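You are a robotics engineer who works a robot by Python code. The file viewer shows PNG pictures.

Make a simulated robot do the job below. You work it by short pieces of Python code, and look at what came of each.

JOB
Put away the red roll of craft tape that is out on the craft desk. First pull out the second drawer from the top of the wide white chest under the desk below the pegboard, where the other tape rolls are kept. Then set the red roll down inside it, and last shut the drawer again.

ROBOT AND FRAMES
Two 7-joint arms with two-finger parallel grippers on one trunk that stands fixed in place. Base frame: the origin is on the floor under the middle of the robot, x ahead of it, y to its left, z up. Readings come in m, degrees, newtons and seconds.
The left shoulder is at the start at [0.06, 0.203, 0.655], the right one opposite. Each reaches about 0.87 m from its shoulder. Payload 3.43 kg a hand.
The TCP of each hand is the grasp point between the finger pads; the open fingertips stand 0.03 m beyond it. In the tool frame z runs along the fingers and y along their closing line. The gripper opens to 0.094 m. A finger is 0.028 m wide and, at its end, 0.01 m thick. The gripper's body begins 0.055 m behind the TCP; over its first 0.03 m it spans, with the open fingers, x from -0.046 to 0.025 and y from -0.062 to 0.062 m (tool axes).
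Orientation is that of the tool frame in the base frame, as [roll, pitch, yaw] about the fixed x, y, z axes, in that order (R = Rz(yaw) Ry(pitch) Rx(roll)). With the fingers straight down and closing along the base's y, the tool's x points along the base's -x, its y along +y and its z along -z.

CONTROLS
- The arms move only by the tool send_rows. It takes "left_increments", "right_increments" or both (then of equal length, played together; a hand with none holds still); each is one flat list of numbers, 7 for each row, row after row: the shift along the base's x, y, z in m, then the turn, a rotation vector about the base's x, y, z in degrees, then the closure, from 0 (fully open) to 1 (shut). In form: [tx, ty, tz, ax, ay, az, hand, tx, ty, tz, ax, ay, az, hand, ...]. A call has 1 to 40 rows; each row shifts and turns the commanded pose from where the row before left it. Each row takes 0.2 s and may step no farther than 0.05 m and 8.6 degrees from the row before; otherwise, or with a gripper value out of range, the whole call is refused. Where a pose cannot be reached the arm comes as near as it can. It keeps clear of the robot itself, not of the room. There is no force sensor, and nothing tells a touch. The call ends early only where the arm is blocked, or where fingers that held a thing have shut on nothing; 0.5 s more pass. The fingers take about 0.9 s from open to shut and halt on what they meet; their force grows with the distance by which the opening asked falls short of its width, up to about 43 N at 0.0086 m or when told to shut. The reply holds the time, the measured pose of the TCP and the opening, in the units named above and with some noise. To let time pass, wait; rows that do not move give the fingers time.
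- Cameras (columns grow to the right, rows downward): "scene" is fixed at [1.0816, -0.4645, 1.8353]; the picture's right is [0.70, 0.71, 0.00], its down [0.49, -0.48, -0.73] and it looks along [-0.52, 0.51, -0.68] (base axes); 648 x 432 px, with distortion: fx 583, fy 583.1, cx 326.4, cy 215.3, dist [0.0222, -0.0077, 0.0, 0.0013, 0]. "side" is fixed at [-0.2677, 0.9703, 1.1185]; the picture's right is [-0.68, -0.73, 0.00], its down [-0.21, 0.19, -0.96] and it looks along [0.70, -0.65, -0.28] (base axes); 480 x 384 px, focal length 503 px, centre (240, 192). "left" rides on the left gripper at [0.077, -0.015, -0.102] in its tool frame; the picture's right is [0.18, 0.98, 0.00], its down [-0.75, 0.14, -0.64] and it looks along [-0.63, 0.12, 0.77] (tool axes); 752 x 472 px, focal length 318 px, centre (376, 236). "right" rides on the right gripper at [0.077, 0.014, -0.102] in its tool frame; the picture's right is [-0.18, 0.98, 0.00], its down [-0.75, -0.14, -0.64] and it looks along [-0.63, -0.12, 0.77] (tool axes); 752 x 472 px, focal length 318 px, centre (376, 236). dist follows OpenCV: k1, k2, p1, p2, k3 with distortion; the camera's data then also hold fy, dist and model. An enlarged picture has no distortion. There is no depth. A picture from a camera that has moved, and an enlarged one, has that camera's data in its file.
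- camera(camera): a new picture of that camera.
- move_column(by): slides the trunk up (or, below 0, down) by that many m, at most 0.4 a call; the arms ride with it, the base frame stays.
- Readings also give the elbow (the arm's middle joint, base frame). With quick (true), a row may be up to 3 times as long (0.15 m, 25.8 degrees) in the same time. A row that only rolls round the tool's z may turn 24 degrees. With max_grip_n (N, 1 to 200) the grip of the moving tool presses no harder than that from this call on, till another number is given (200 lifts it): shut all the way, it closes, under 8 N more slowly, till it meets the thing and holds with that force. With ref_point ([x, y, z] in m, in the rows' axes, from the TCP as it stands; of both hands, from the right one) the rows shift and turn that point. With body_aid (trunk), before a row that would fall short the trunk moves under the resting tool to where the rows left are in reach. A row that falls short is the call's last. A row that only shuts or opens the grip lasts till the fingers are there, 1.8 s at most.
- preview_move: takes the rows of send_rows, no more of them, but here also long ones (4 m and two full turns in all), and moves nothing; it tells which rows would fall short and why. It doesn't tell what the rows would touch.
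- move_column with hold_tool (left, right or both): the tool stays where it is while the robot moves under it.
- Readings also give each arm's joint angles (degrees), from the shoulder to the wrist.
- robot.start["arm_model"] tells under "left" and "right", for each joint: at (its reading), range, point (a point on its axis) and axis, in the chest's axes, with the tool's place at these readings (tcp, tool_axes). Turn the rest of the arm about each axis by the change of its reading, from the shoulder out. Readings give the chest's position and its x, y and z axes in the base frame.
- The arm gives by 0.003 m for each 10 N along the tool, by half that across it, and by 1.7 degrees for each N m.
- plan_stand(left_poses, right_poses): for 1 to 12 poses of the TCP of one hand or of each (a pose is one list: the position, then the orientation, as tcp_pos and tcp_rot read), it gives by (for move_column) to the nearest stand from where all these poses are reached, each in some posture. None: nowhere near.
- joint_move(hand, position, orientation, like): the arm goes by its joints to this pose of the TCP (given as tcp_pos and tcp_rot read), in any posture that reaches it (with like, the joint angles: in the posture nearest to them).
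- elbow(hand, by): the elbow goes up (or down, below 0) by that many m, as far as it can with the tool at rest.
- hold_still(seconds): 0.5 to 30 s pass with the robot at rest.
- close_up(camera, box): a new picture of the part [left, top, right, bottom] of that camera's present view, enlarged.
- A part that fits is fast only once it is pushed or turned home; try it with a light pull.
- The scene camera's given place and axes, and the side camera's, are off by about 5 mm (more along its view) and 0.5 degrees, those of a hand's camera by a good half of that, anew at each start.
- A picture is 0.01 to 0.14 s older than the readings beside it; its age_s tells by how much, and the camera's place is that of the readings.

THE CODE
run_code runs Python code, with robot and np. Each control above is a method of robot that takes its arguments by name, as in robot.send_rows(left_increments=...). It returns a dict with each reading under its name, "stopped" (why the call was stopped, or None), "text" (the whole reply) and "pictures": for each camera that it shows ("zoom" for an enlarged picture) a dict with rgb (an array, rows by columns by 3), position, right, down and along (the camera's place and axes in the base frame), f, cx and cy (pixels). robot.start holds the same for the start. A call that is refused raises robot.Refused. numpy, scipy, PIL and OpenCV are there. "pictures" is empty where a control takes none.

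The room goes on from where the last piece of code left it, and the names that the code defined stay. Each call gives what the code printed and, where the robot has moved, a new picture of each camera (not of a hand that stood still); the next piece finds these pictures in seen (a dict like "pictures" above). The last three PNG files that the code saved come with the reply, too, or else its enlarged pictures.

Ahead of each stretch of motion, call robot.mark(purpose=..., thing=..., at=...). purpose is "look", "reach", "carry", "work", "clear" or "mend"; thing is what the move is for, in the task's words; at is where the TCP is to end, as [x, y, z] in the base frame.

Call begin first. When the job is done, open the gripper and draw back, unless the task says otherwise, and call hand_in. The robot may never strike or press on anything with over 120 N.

Request:
begin()

```text
The code runs in /workdir/runs/start0.
time: 0.0
left_tcp_pos: [0.2666, 0.3647, 0.9252]
left_tcp_rot: [179.9, -0.1, 179.9]
left_gripper_width: 0.094
left_joint angles: [56.5, -23.8, 31.1, 83.1, -6.2, 108.2, -29.0]
left_elbow: [0.0141, 0.218, 1.0002]
right_tcp_pos: [0.3115, 0.0287, 0.9462]
right_tcp_rot: [-179.8, -0.2, -180.0]
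right_gripper_width: 0.0939
right_joint angles: [-61.7, 20.0, -7.1, 62.4, -9.9, 113.9, 51.9]
right_elbow: [0.1356, -0.1859, 0.992]
trunk travel left (down, up): [-0.21, 0.04]
chest position: [0.001, 0.0014, 0.6542]
chest axes: [[1.0, 0.0002, -0.0012], [-0.0002, 1.0, -0.0008], [0.0012, 0.0008, 1.0]]
at 0 s; pictures: scene, right, left, side
```

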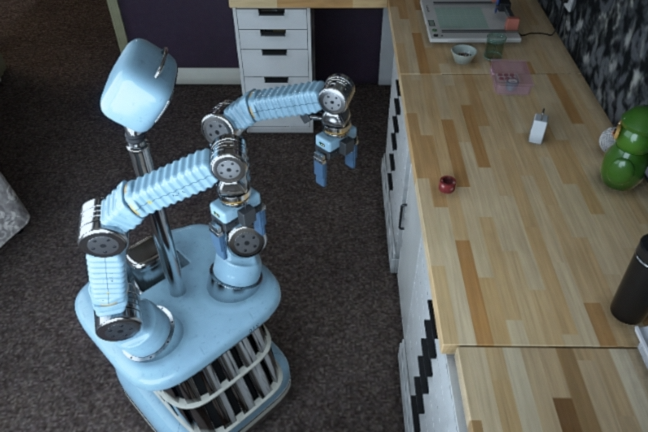

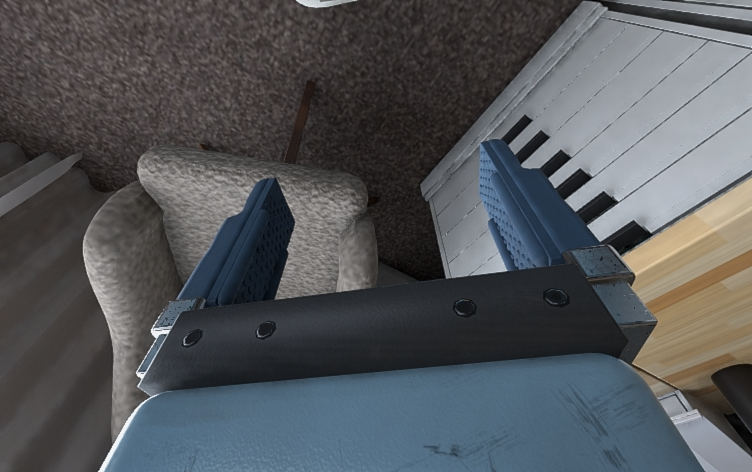

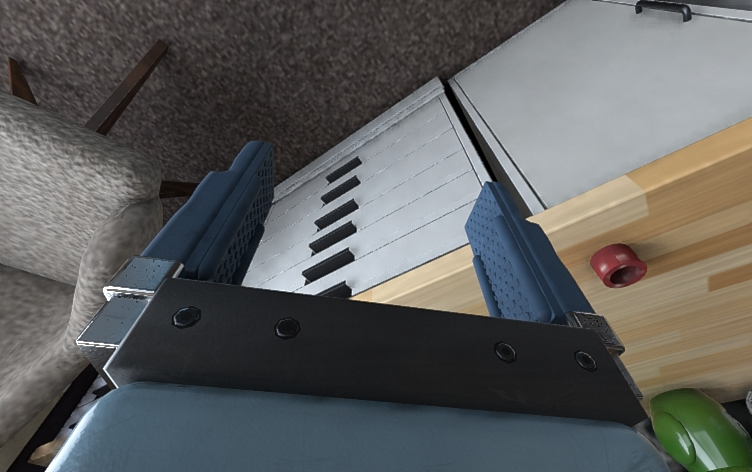

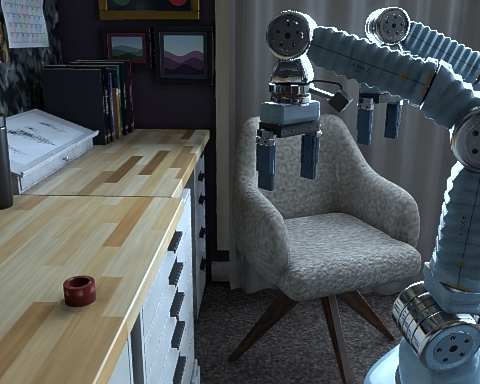

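```python
import json
s=robot.start
for k,v in s.items():
    if k not in('pictures',): print(k, v)
for k,p in s['pictures'].items():
    print(k,{a:(b if a!='rgb' else b.shape) for a,b in p.items()})
from PIL import Image
for k in ['scene','left','right']:
    im=Image.fromarray(s['pictures'][k]['rgb']); im.resize((im.width*2,im.height*2),Image.LANCZOS).save(k+'0.png')
```

```text
stopped None
text time: 0.0
left_tcp_pos: [0.2666, 0.3647, 0.9252]
left_tcp_rot: [179.9, -0.1, 179.9]
left_gripper_width: 0.094
left_joint angles: [56.5, -23.8, 31.1, 83.1, -6.2, 108.2, -29.0]
left_elbow: [0.0141, 0.218, 1.0002]
right_tcp_pos: [0.3115, 0.0287, 0.9462]
right_tcp_rot: [-179.8, -0.2, -180.0]
right_gripper_width: 0.0939
right_joint angles: [-61.7, 20.0, -7.1, 62.4, -9.9, 113.9, 51.9]
right_elbow: [0.1356, -0.1859, 0.992]
trunk travel left (down, up): [-0.21, 0.04]
chest position: [0.001, 0.0014, 0.6542]
chest axes: [[1.0, 0.0002, -0.0012], [-0.0002, 1.0, -0.0008], [0.0012, 0.0008, 1.0]]
time 0.0
left_tcp_pos [0.2666, 0.3647, 0.9252]
left_tcp_rot [179.9, -0.1, 179.9]
left_gripper_width 0.094
left_joint angles [56.5, -23.8, 31.1, 83.1, -6.2, 108.2, -29.0]
left_elbow [0.0141, 0.218, 1.0002]
right_tcp_pos [0.3115, 0.0287, 0.9462]
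right_tcp_rot [-179.8, -0.2, -180.0]
right_gripper_width 0.0939
right_joint angles [-61.7, 20.0, -7.1, 62.4, -9.9, 113.9, 51.9]
right_elbow [0.1356, -0.1859, 0.992]
trunk travel left (down, up) [-0.21, 0.04]
chest position [0.001, 0.0014, 0.6542]
chest axes [[1.0, 0.0002, -0.0012], [-0.0002, 1.0, -0.0008], [0.0012, 0.0008, 1.0]]
arm_model {'left': {'at': [56.49, -23.79, 31.13, 83.09, -6.22, 108.17, -29.02], 'range': [[-129.0, 129.0], [-84.0, 118.0], [-147.0, 147.0], [2.0, 147.0], [-164.0, 164.0], [-115.0, 115.0], [-172.0, 172.0]], 'point': [[0.0594, 0.1469, -0.1508], [0.0592, 0.2023, 0.0013], [0.0362, 0.202, 0.1016], [0.0139, 0.2182, 0.3431], [0.0862, 0.2627, 0.4095], [0.265, 0.3618, 0.4775], [0.2652, 0.362, 0.4075]], 'axis': [[-0.0011, 0.3421, 0.9397], [-0.8336, 0.5187, -0.1899], [0.2238, 0.003, -0.9746], [-0.4525, 0.886, -0.1012], [-0.83, -0.4599, -0.3155], [-0.4852, 0.8744, 0.0017], [-0.0025, -0.0033, 1.0]], 'slides': [False, False, False, False, False, False, False], 'tcp': [0.2655, 0.3624, 0.2725], 'tool_axes': [[-1.0, 0.0, -0.0025], [-0.0001, 1.0, 0.0033], [0.0025, 0.0033, -1.0]]}, 'right': {'at': [-61.66, 20.01, -7.08, 62.4, -9.88, 113.94, 51.9], 'range': [[-129.0, 129.0], [-84.0, 118.0], [-147.0, 147.0], [2.0, 147.0], [-164.0, 164.0], [-115.0, 115.0], [-172.0, 172.0]], 'point': [[0.0594, -0.1477, -0.151], [0.0592, -0.2034, 0.001], [0.0758, -0.2075, 0.1025], [0.1347, -0.1867, 0.3373], [0.1877, -0.1292, 0.4115], [0.309, 0.0257, 0.4991], [0.3091, 0.0258, 0.4291]], 'axis': [[0.0011, 0.3437, -0.9391], [-0.8804, 0.4458, 0.1621], [0.1613, -0.0401, 0.9861], [-0.8187, 0.5526, 0.1563], [0.5632, 0.7192, 0.407], [-0.7872, 0.6167, -0.0005], [0.0012, 0.0008, -1.0]], 'slides': [False, False, False, False, False, False, False], 'tcp': [0.3092, 0.0259, 0.2941], 'tool_axes': [[-1.0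, -0.0005, -0.0012], [-0.0005, 1.0, 0.0007], [0.0012, 0.0008, -1.0]]}}
scene {'position': array([ 1.0816, -0.4645,  1.8353]), 'right': array([0.7032, 0.711 , 0.    ]), 'down': array([ 0.4859, -0.4806, -0.73  ]), 'along': array([-0.519 ,  0.5134, -0.6834]), 'f': 583.0, 'cx': 326.4, 'cy': 215.3, 'fy': 583.1, 'dist': array([ 0.0222, -0.0077,  0.    ,  0.0013,  0.    ]), 'model': 'radial', 'age_s': 0.063, 'rgb': (432, 648, 3)}
right {'position': array([0.2343, 0.0411, 1.0481]), 'right': array([ 1.829e-01,  9.831e-01, -5.000e-04]), 'down': array([ 0.755 , -0.1402,  0.6405]), 'along': array([ 0.6297, -0.1175, -0.7678]), 'f': 317.9, 'cx': 376.0, 'cy': 236.0, 'age_s': 0.017, 'rgb': (472, 752, 3)}
left {'position': array([0.1913, 0.3478, 1.0259]), 'right': array([-0.1842,  0.9829,  0.002 ]), 'down': array([0.7537, 0.14  , 0.6422]), 'along': array([ 0.6309,  0.1198, -0.7665]), 'f': 317.9, 'cx': 376.0, 'cy': 236.0, 'age_s': 0.031, 'rgb': (472, 752, 3)}
side {'position': array([-0.2677,  0.9703,  1.1185]), 'right': array([-0.6832, -0.7302,  0.    ]), 'down': array([-0.2079,  0.1946, -0.9586]), 'along': array([ 0.7   , -0.6549, -0.2848]), 'f': 502.9, 'cx': 240.0, 'cy': 192.0, 'age_s': 0.071, 'rgb': (384, 480, 3)}
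at 0 s; pictures: scene0.png, left0.png, right0.png
```

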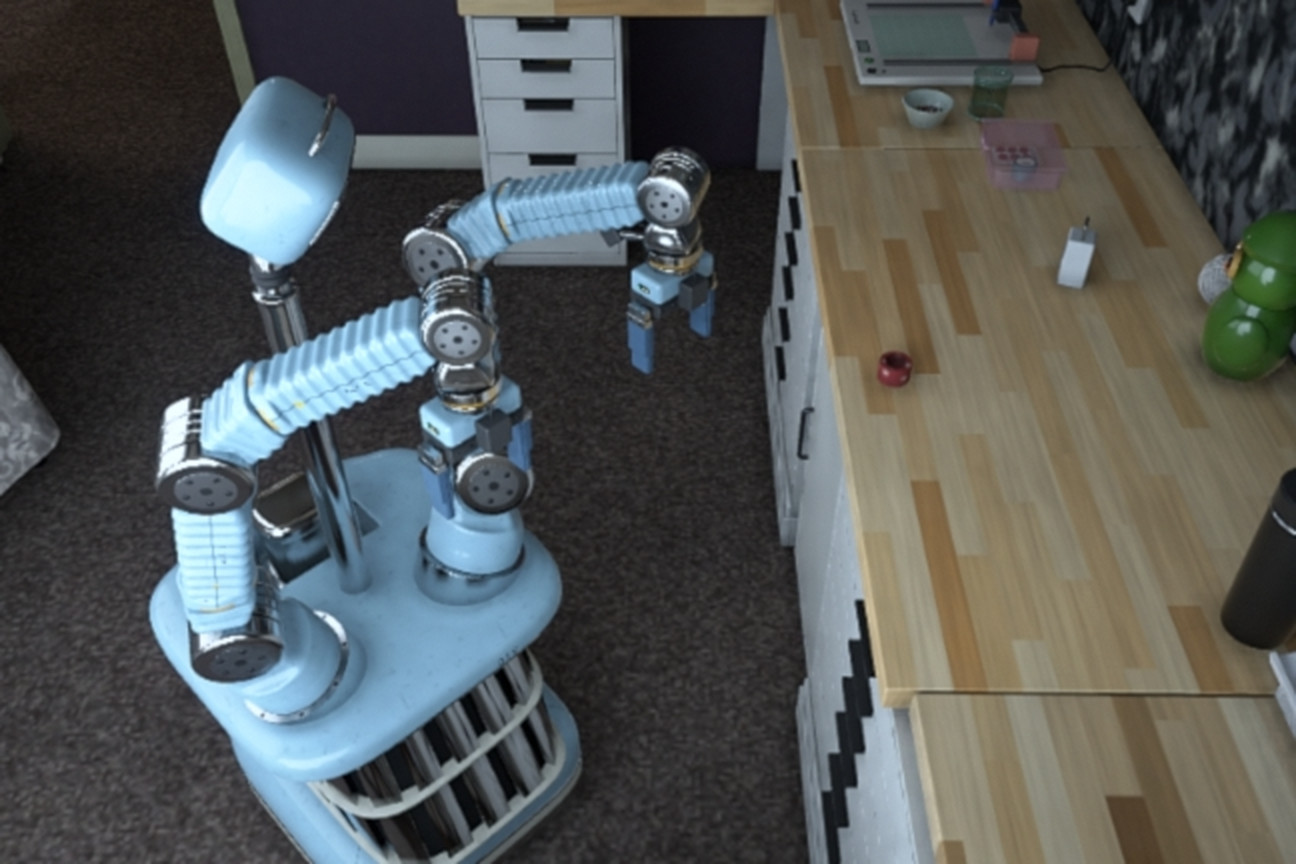

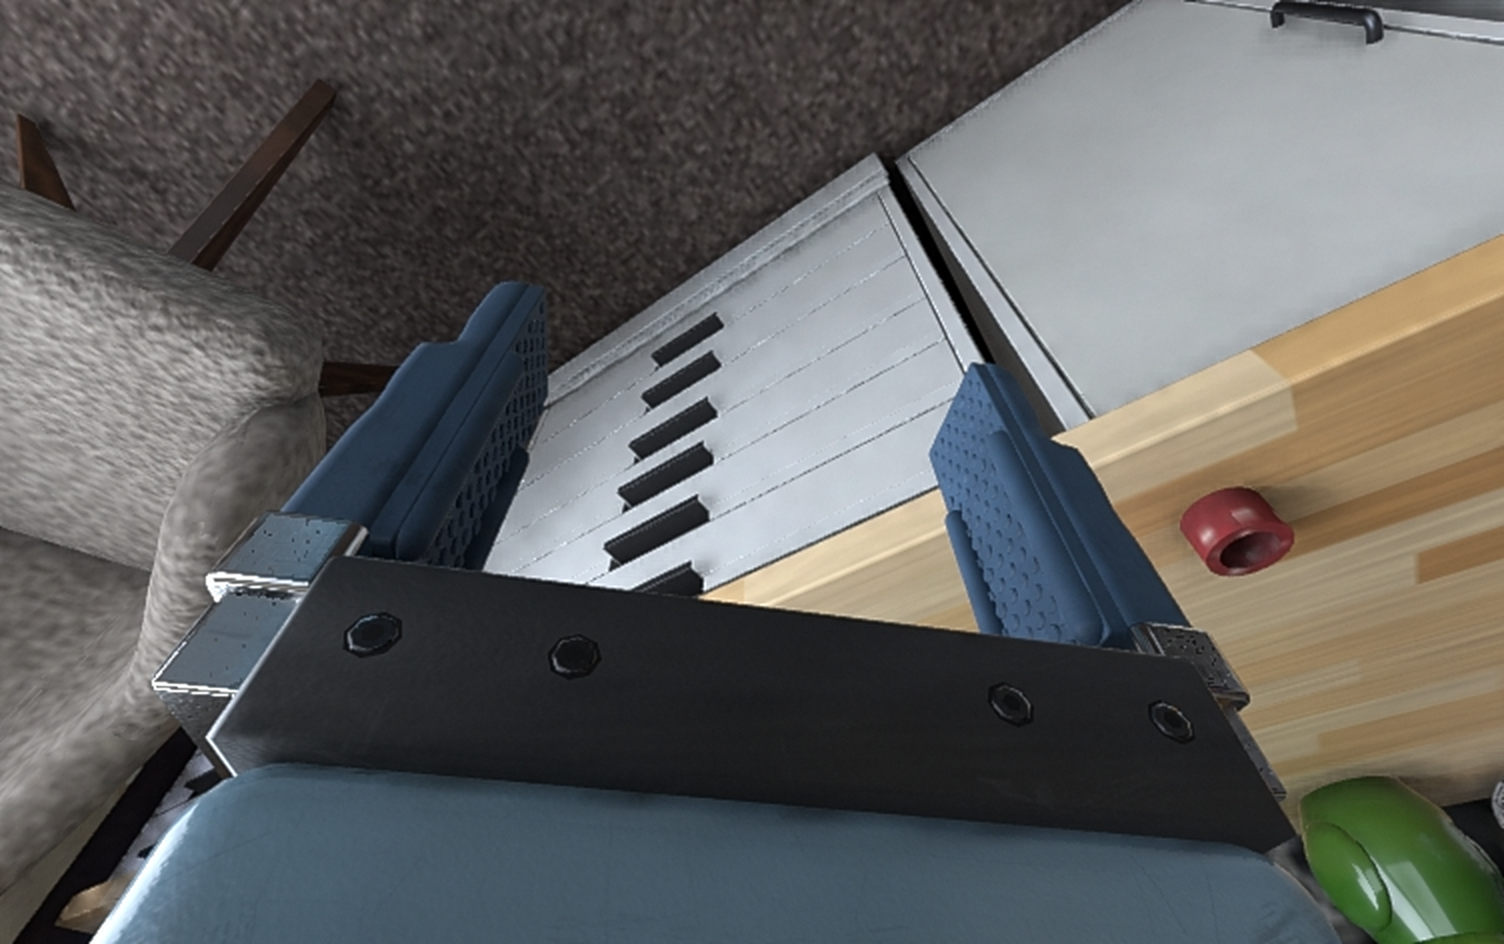

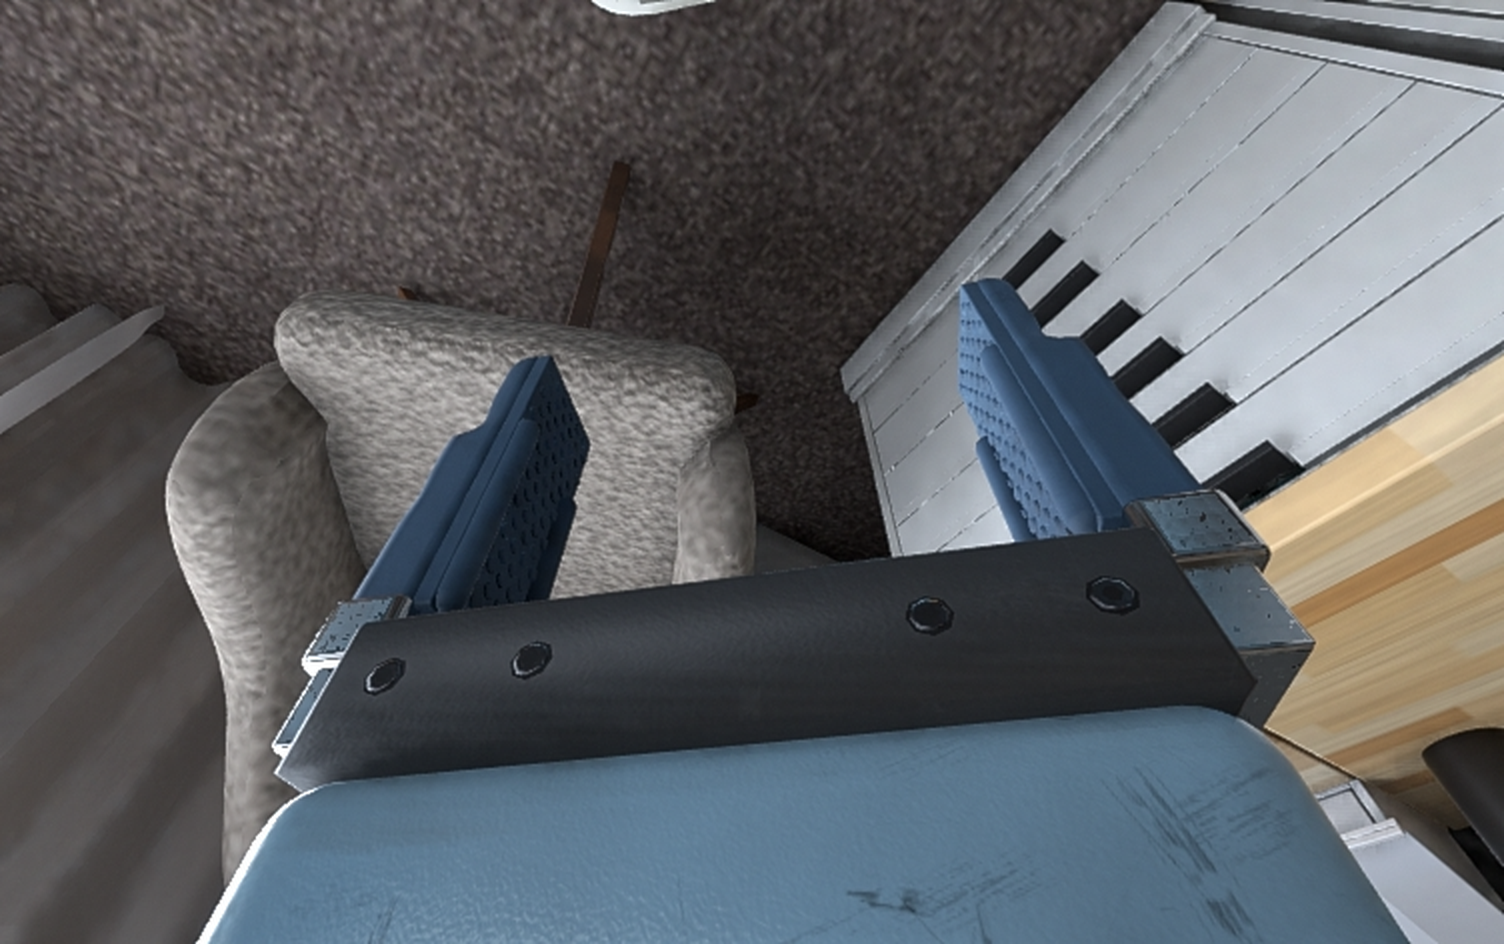

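```python
def cu(cam,box,name):
    r=robot.close_up(camera=cam,box=box); p=r['pictures']['zoom']; Image.fromarray(p['rgb']).save(name+'.png'); print(name,p['rgb'].shape,{a:b for a,b in p.items() if a!='rgb'}); return p
z1=cu('side',[120,170,240,384],'z1')
z2=cu('scene',[360,270,520,432],'z2')
z3=cu('scene',[340,40,480,290],'z3')
```

```text
z1 (384, 480, 3) {'position': array([-0.2677,  0.9703,  1.1185]), 'right': array([-0.6832, -0.7302,  0.    ]), 'down': array([-0.2079,  0.1946, -0.9586]), 'along': array([ 0.7   , -0.6549, -0.2848]), 'f': 902.3, 'cx': 347.7, 'cy': 39.5, 'age_s': 0.071}
z2 (436, 648, 3) {'position': array([ 1.0816, -0.4645,  1.8353]), 'right': array([0.7032, 0.711 , 0.    ]), 'down': array([ 0.4859, -0.4806, -0.73  ]), 'along': array([-0.519 ,  0.5134, -0.6834]), 'f': 1575.3, 'cx': 18.2, 'cy': -147.4, 'age_s': 0.063}
z3 (436, 648, 3) {'position': array([ 1.0816, -0.4645,  1.8353]), 'right': array([0.7032, 0.711 , 0.    ]), 'down': array([ 0.4859, -0.4806, -0.73  ]), 'along': array([-0.519 ,  0.5134, -0.6834]), 'f': 1019.2, 'cx': 178.3, 'cy': 305.7, 'age_s': 0.063}
at 0 s; pictures: z1.png, z2.png, z3.png
```

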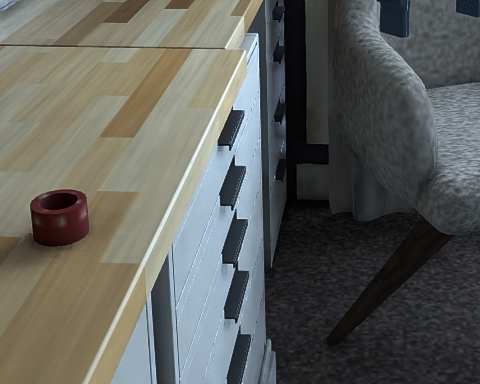

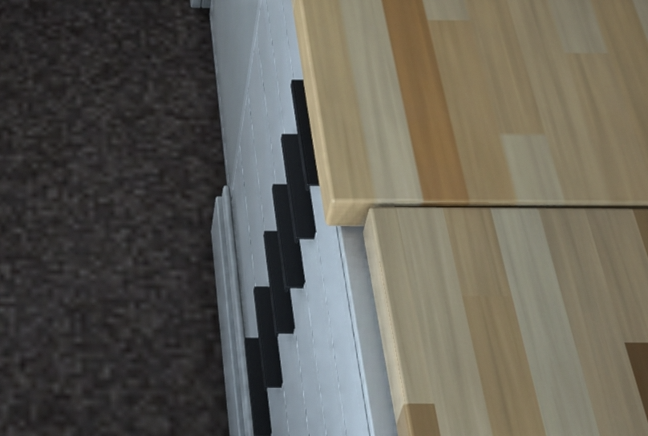

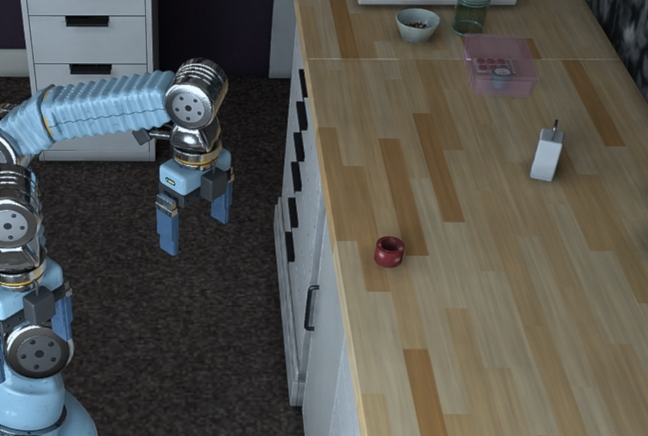

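```python
import cv2
from scipy.spatial.transform import Rotation as Rot
P0=s['pictures']
def ray(p,u,v):
    if 'dist' in p and p.get('dist') is not None:
        K=np.array([[p['f'],0,p['cx']],[0,p.get('fy',p['f']),p['cy']],[0,0,1]])
        x,y=cv2.undistortPoints(np.array([[[u,v]]],float),K,np.array(p['dist'],float))[0,0]
    else:
        x=(u-p['cx'])/p['f'];y=(v-p['cy'])/p['f']
    d=np.array(p['right'])*x+np.array(p['down'])*y+np.array(p['along'])
    return np.array(p['position'],float),d/np.linalg.norm(d)
def proj(p,X):
    X=np.atleast_2d(X)-np.array(p['position'])
    c=np.stack([X@p['right'],X@p['down'],X@p['along']],1)
    if 'dist' in p and p.get('dist') is not None:
        K=np.array([[p['f'],0,p['cx']],[0,p.get('fy',p['f']),p['cy']],[0,0,1]])
        return cv2.projectPoints(c,np.zeros(3),np.zeros(3),K,np.array(p['dist'],float))[0][:,0]
    return np.stack([p['f']*c[:,0]/c[:,2]+p['cx'],p['f']*c[:,1]/c[:,2]+p['cy']],1)
def tri(*rs):
    A=np.zeros((3,3));b=np.zeros(3)
    for o,d in rs:
        M=np.eye(3)-np.outer(d,d);A+=M;b+=M@o
    X=np.linalg.solve(A,b)
    return X,[round(float(np.linalg.norm(np.cross(X-o,d))),4) for o,d in rs]
def onz(r,z):
    o,d=r;return o+d*(z-o[2])/d[2]
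def onplane(r,n,c):
    o,d=r;return o+d*(c-o@n)/(d@n)
np.set_printoptions(precision=4,suppress=True)
print('roll top',tri(ray(z1,58.5,201),ray(z3,390,245),ray(P0['left'],625.5,274.5)))
print('desk corner',tri(ray(z1,246,51),ray(z2,329,199)))
for z in (0.73,0.75):
  print(z,[onz(ray(P0['scene'],u,v),z) for u,v in [(443,345),(402,74),(389,0),(540,0),(610,120),(578,74)]])
print('floor', [onz(ray(P0['right'],u/2,v/2),0) for u,v in [(1170,3),(841,370)]], onz(ray(P0['left'],875/2,153/2),0))
print('floor scene', [onz(ray(P0['scene'],u/2,v/2),0) for u,v in [(780,545),(764,330),(797,705)]])
z4=cu('side',[0,0,160,200],'z4')
z5=cu('scene',[500,0,648,140],'z5')
im=Image.fromarray(P0['side']['rgb']); im.resize((im.width*3,im.height*3),Image.LANCZOS).save('side0.png')
```

```text
roll top (array([0.4075, 0.6809, 0.7708]), [0.0057, 0.0058, 0.0039])
desk corner (array([0.7247, 0.2438, 0.7396]), [0.0035, 0.0035])
0.73 [array([0.7273, 0.2527, 0.73  ]), array([-0.1082,  1.1091,  0.73  ]), array([-0.5778,  1.5774,  0.73  ]), array([-0.0927,  2.058 ,  0.73  ]), array([0.5762, 1.3647, 0.73  ]), array([0.3529, 1.5693, 0.73  ])]
0.75 [array([0.7337, 0.2397, 0.75  ]), array([-0.0866,  1.0806,  0.75  ]), array([-0.5478,  1.5404,  0.75  ]), array([-0.0715,  2.0123,  0.75  ]), array([0.5854, 1.3316, 0.75  ]), array([0.3661, 1.5325, 0.75  ])]
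floor [array([0.3974, 0.5752, 0.    ]), array([0.8774, 0.0924, 0.    ])] [0.396  0.5738 0.    ]
floor scene [array([0.122 , 0.8574, 0.    ]), array([-0.3793,  1.3771,  0.    ]), array([0.3986, 0.5837, 0.    ])]
z4 (384, 480, 3) {'position': array([-0.2677,  0.9703,  1.1185]), 'right': array([-0.6832, -0.7302,  0.    ]), 'down': array([-0.2079,  0.1946, -0.9586]), 'along': array([ 0.7   , -0.6549, -0.2848]), 'f': 965.5, 'cx': 460.8, 'cy': 368.6, 'age_s': 0.071}
z5 (436, 648, 3) {'position': array([ 1.0816, -0.4645,  1.8353]), 'right': array([0.7032, 0.711 , 0.    ]), 'down': array([ 0.4859, -0.4806, -0.73  ]), 'along': array([-0.519 ,  0.5134, -0.6834]), 'f': 1824.7, 'cx': -378.1, 'cy': 670.0, 'age_s': 0.063}
at 0 s; pictures: z4.png, z5.png, side0.png
```

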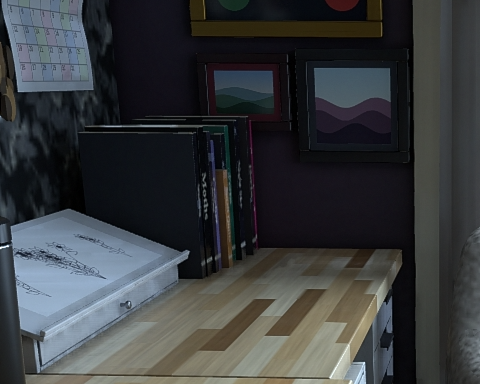

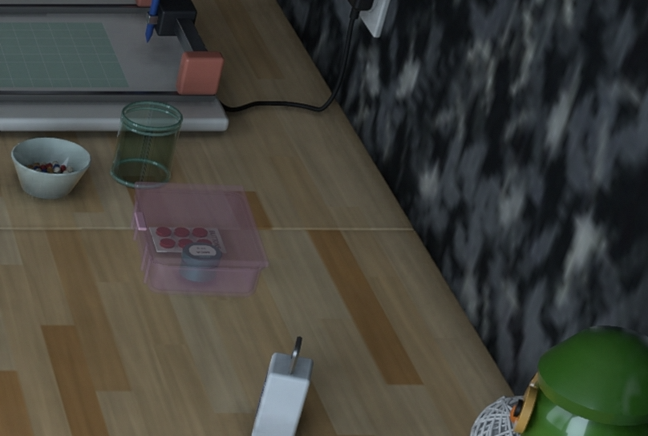

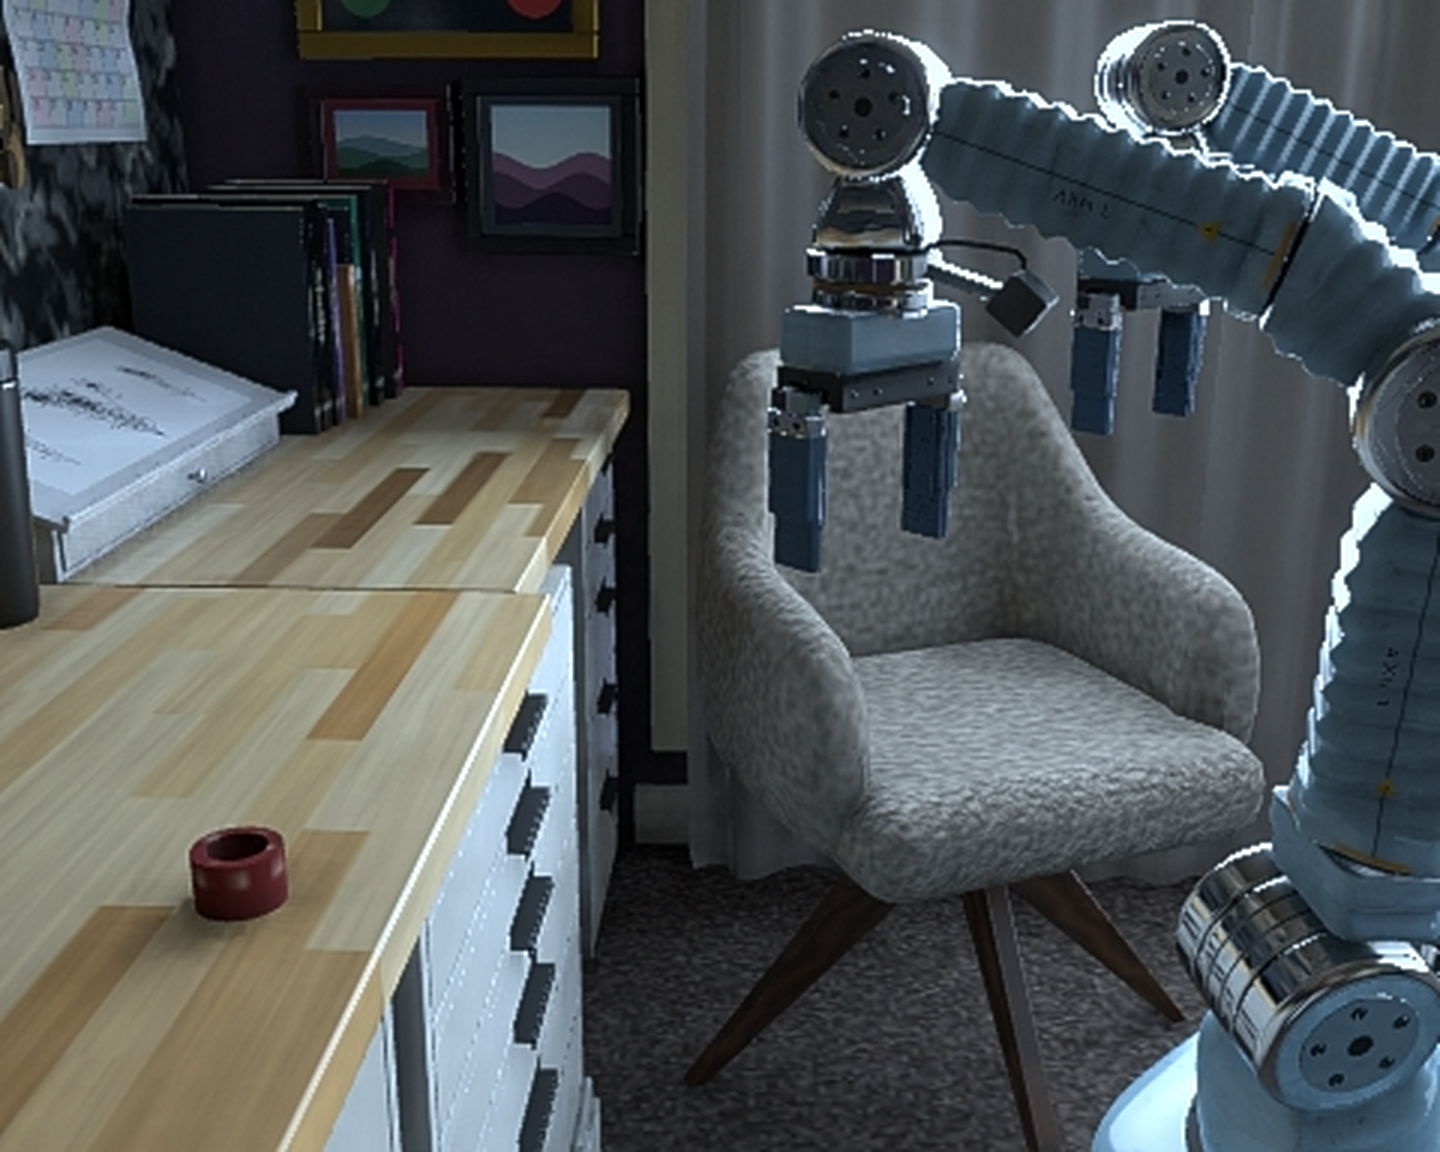

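```python
zs=cu('side',[145,222,215,292],'zs')
zl=cu('left',[275,195,400,305],'zl')
zr=cu('right',[540,160,680,260],'zr')
for n_ in ['zs','zl','zr']:
    im=Image.open(n_+'.png'); im.resize((im.width*2,im.height*2),Image.BICUBIC).save(n_+'.png')
```

```text
zs (384, 480, 3) {'position': array([-0.2677,  0.9703,  1.1185]), 'right': array([-0.6832, -0.7302,  0.    ]), 'down': array([-0.2079,  0.1946, -0.9586]), 'along': array([ 0.7   , -0.6549, -0.2848]), 'f': 2758.5, 'cx': 569.1, 'cy': -164.6, 'age_s': 0.071}
zl (472, 752, 3) {'position': array([0.1913, 0.3478, 1.0259]), 'right': array([-0.1842,  0.9829,  0.002 ]), 'down': array([0.7537, 0.14  , 0.6422]), 'along': array([ 0.6309,  0.1198, -0.7665]), 'f': 1364.2, 'cx': 541.2, 'cy': 175.9, 'age_s': 0.031}
zr (472, 752, 3) {'position': array([0.2343, 0.0411, 1.0481]), 'right': array([ 0.1829,  0.9831, -0.0005]), 'down': array([ 0.755 , -0.1402,  0.6405]), 'along': array([ 0.6297, -0.1175, -0.7678]), 'f': 1500.6, 'cx': -728.5, 'cy': 358.7, 'age_s': 0.017}
at 0 s; pictures: zs.png, zl.png, zr.png
```

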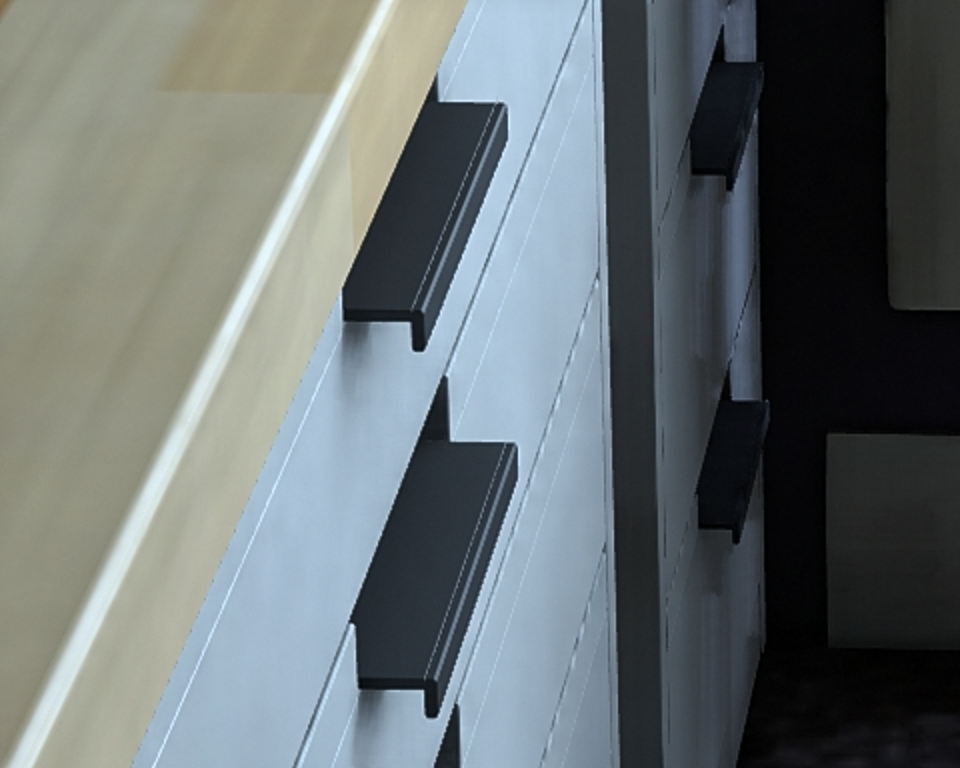

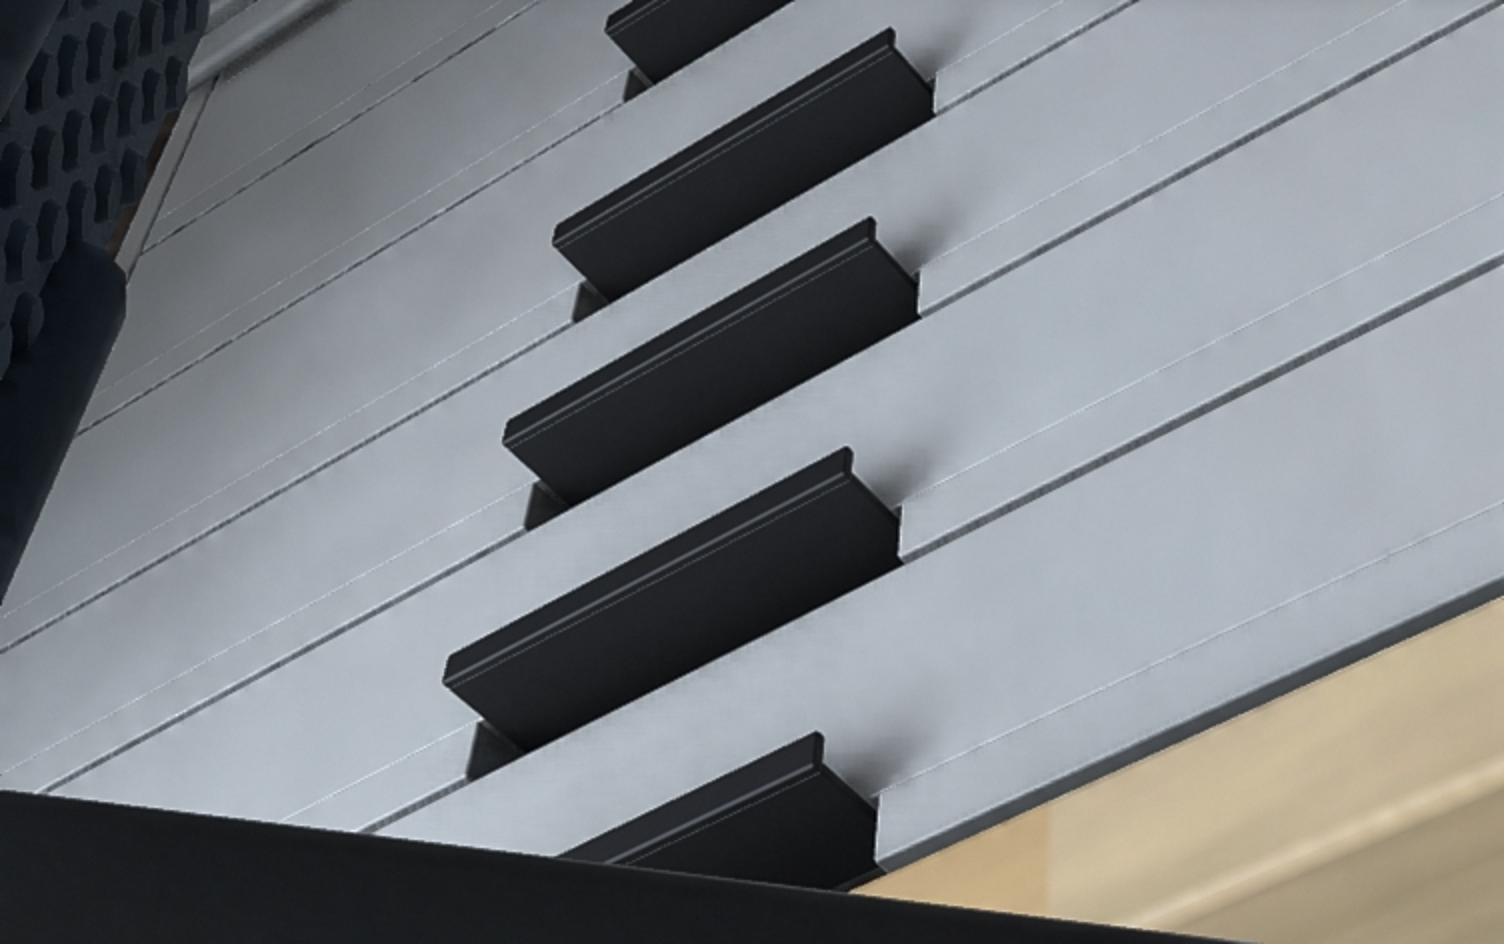

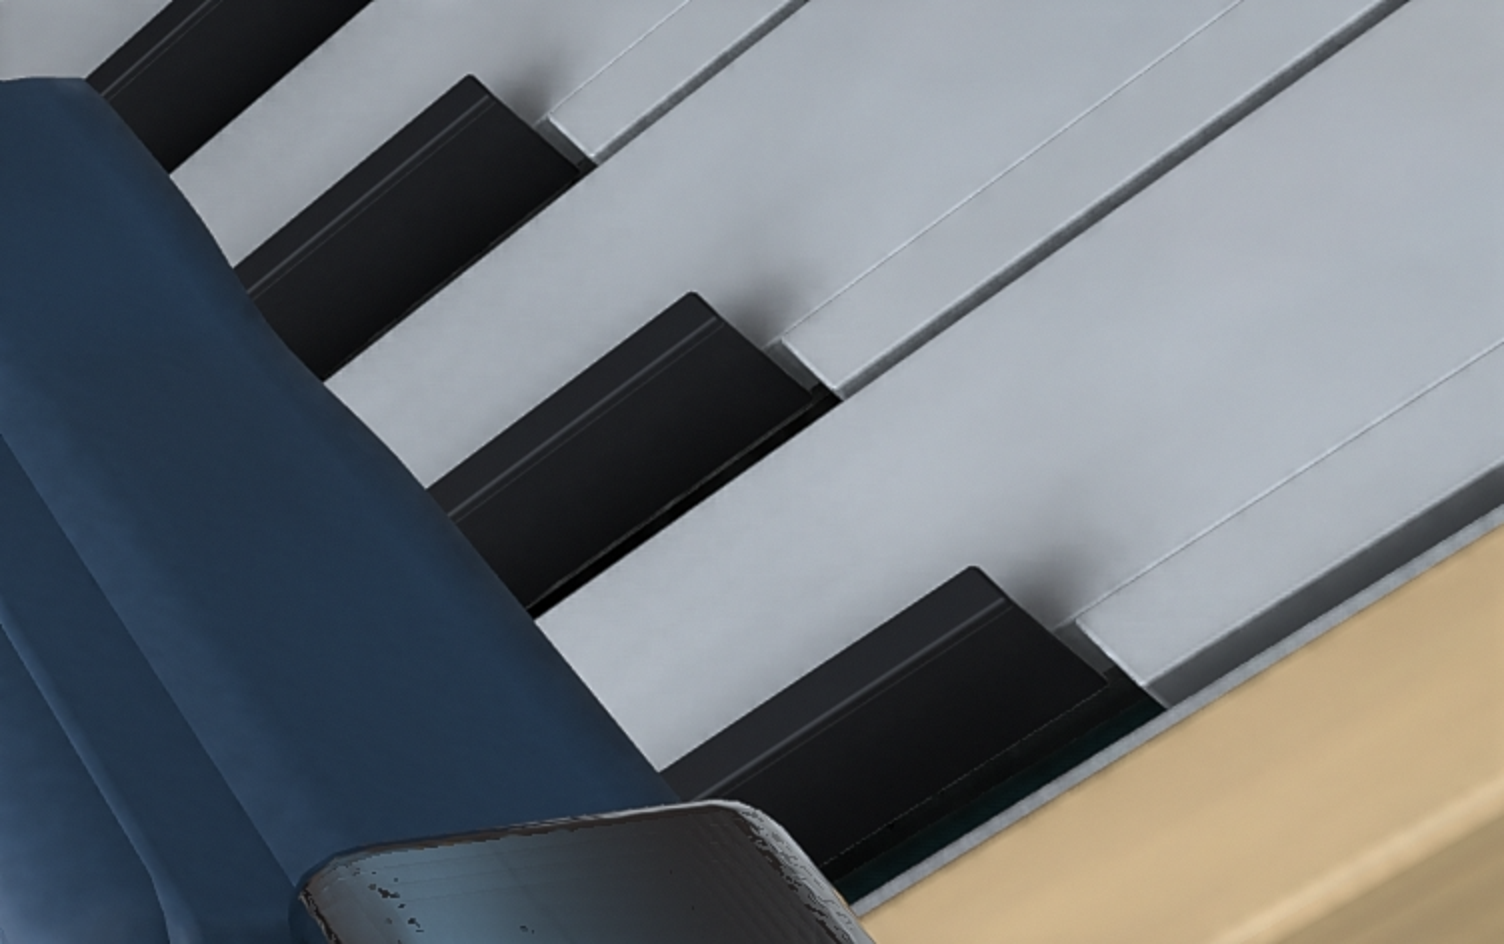

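```python
def R2(p,u,v): return ray(p,u/2,v/2)
# top outer corner, left end (toward +t)
print('p2 L',tri(R2(zs,436,680),R2(zl,851,472),R2(zr,720,316),ray(z2,281.5,134.5)))
print('p2 L hands',tri(R2(zl,851,472),R2(zr,720,316)))
print('p2 R',tri(R2(zs,516,445),R2(zl,444,682),ray(z2,299,239)))
print('p1 L',tri(R2(zs,423,311),R2(zl,822,762),R2(zr,1004,598),ray(z2,291,81)))
print('p3 L',tri(R2(zl,875,236),R2(zr,488,94),ray(z2,272.5,185)))
print('p2 L lip bottom',tri(R2(zs,437,716),R2(zl,850,448),R2(zr,694,292)))
print('notch L top',tri(R2(zs,354,624),R2(zl,901,556),R2(zr,836,389)))
print('notch L bot',tri(R2(zs,358,689),R2(zl,901,506),R2(zr,783,340)))
print('notch R top',tri(R2(zs,446,377),R2(zl,467,776)))
print('notch R bot',tri(R2(zs,450,441),R2(zl,478,722)))
za=cu('side',[50,262,110,322],'za')
zb=cu('left',[570,225,670,305],'zb')
zc=cu('scene',[412,150,482,220],'zc')
```

```text
p2 L (array([0.5942, 0.3712, 0.5883]), [0.0059, 0.0018, 0.0034, 0.0056])
p2 L hands (array([0.5921, 0.3728, 0.5884]), [0.0014, 0.0014])
p2 R (array([0.6804, 0.2867, 0.588 ]), [0.0062, 0.0025, 0.0058])
p1 L (array([0.5942, 0.3707, 0.6712]), [0.0058, 0.002, 0.0032, 0.0053])
p3 L (array([0.5971, 0.3754, 0.4986]), [0.0019, 0.0021, 0.0013])
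p2 L lip bottom (array([0.5882, 0.3702, 0.5849]), [0.0011, 0.0024, 0.0015])
notch L top (array([0.5966, 0.3839, 0.6075]), [0.0009, 0.0022, 0.0014])
notch L bot (array([0.5965, 0.3833, 0.5923]), [0.0006, 0.002, 0.0016])
notch R top (array([0.6822, 0.2975, 0.6097]), [0.0011, 0.0011])
notch R bot (array([0.6817, 0.2974, 0.5939]), [0.001, 0.001])
za (384, 480, 3) {'position': array([-0.2677,  0.9703,  1.1185]), 'right': array([-0.6832, -0.7302,  0.    ]), 'down': array([-0.2079,  0.1946, -0.9586]), 'along': array([ 0.7   , -0.6549, -0.2848]), 'f': 3218.2, 'cx': 1264.0, 'cy': -448.0, 'age_s': 0.071}
zb (472, 752, 3) {'position': array([0.1913, 0.3478, 1.0259]), 'right': array([-0.1842,  0.9829,  0.002 ]), 'down': array([0.7537, 0.14  , 0.6422]), 'along': array([ 0.6309,  0.1198, -0.7665]), 'f': 1875.7, 'cx': -1063.6, 'cy': 64.9, 'age_s': 0.031}
zc (436, 648, 3) {'position': array([ 1.0816, -0.4645,  1.8353]), 'right': array([0.7032, 0.711 , 0.    ]), 'down': array([ 0.4859, -0.4806, -0.73  ]), 'along': array([-0.519 ,  0.5134, -0.6834]), 'f': 3636.8, 'cx': -426.9, 'cy': 406.8, 'age_s': 0.063}
at 0 s; pictures: za.png, zb.png, zc.png
```

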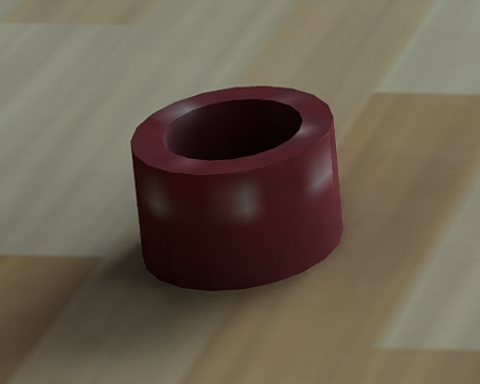

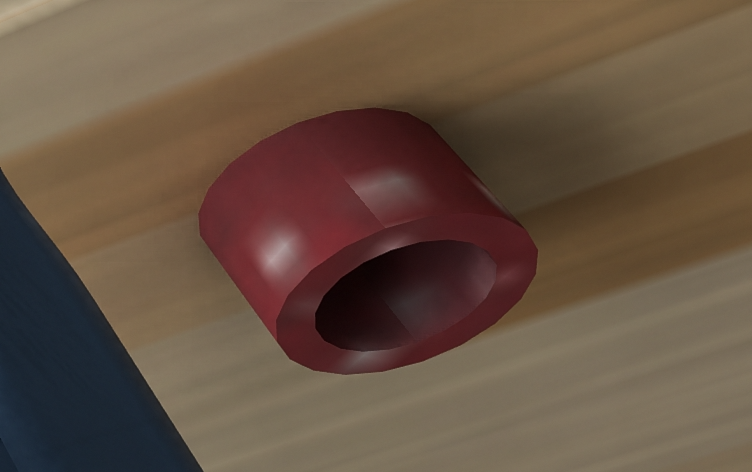

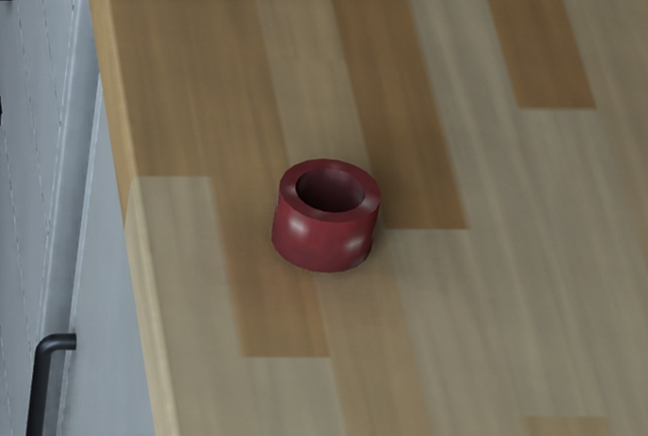

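```python
zf1=cu('side',[245,120,330,200],'zf1')
zf2=cu('scene',[300,125,375,195],'zf2')
zf3=cu('side',[345,85,415,155],'zf3')
for n_ in ['zf1','zf2','zf3']:
    im=Image.open(n_+'.png'); im.resize((im.width*2,im.height*2),Image.BICUBIC).save(n_+'.png')
def Rm(rpy): return Rot.from_euler('xyz',rpy,degrees=True).as_matrix()
def tips(pos,rpy):
    R=Rm(rpy);return np.array([np.array(pos)+R@[x,y,0.03] for y in(0.047,0.057,-0.047,-0.057) for x in(0.014,-0.014)])
print(2*proj(zf1,tips(s['left_tcp_pos'],s['left_tcp_rot'])))
print(2*proj(zf2,tips(s['left_tcp_pos'],s['left_tcp_rot'])))
print(2*proj(zf3,tips(s['right_tcp_pos'],s['right_tcp_rot'])))
```

```text
zf1 (384, 480, 3) {'position': array([-0.2677,  0.9703,  1.1185]), 'right': array([-0.6832, -0.7302,  0.    ]), 'down': array([-0.2079,  0.1946, -0.9586]), 'along': array([ 0.7   , -0.6549, -0.2848]), 'f': 2413.7, 'cx': 12.0, 'cy': 345.6, 'age_s': 0.071}
zf2 (436, 648, 3) {'position': array([ 1.0816, -0.4645,  1.8353]), 'right': array([0.7032, 0.711 , 0.    ]), 'down': array([ 0.4859, -0.4806, -0.73  ]), 'along': array([-0.519 ,  0.5134, -0.6834]), 'f': 3636.8, 'cx': 254.5, 'cy': 562.7, 'age_s': 0.063}
zf3 (384, 480, 3) {'position': array([-0.2677,  0.9703,  1.1185]), 'right': array([-0.6832, -0.7302,  0.    ]), 'down': array([-0.2079,  0.1946, -0.9586]), 'along': array([ 0.7   , -0.6549, -0.2848]), 'f': 2758.5, 'cx': -528.0, 'cy': 587.0, 'age_s': 0.071}
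[[342.4163 673.486 ]
 [221.3798 639.5801]
 [300.2017 685.15  ]
 [179.2117 650.6851]
 [707.6607 572.5686]
 [586.9297 543.3128]
 [743.4484 562.6804]
 [622.8158 533.8622]]
[[700.5779 467.3637]
 [797.2258 526.9344]
 [733.8486 446.6627]
 [830.4893 505.8335]
 [376.5542 668.9702]
 [473.1604 732.5077]
 [340.8361 691.1939]
 [437.4253 755.1765]]
[[362.8121 656.0537]
 [236.8323 635.8113]
 [332.7848 663.3496]
 [206.5822 642.8453]
 [627.628  591.71  ]
 [503.9208 573.7056]
 [654.0694 585.2853]
 [530.6196 567.4974]]
at 0 s; pictures: zf1.png, zf2.png, zf3.png
```

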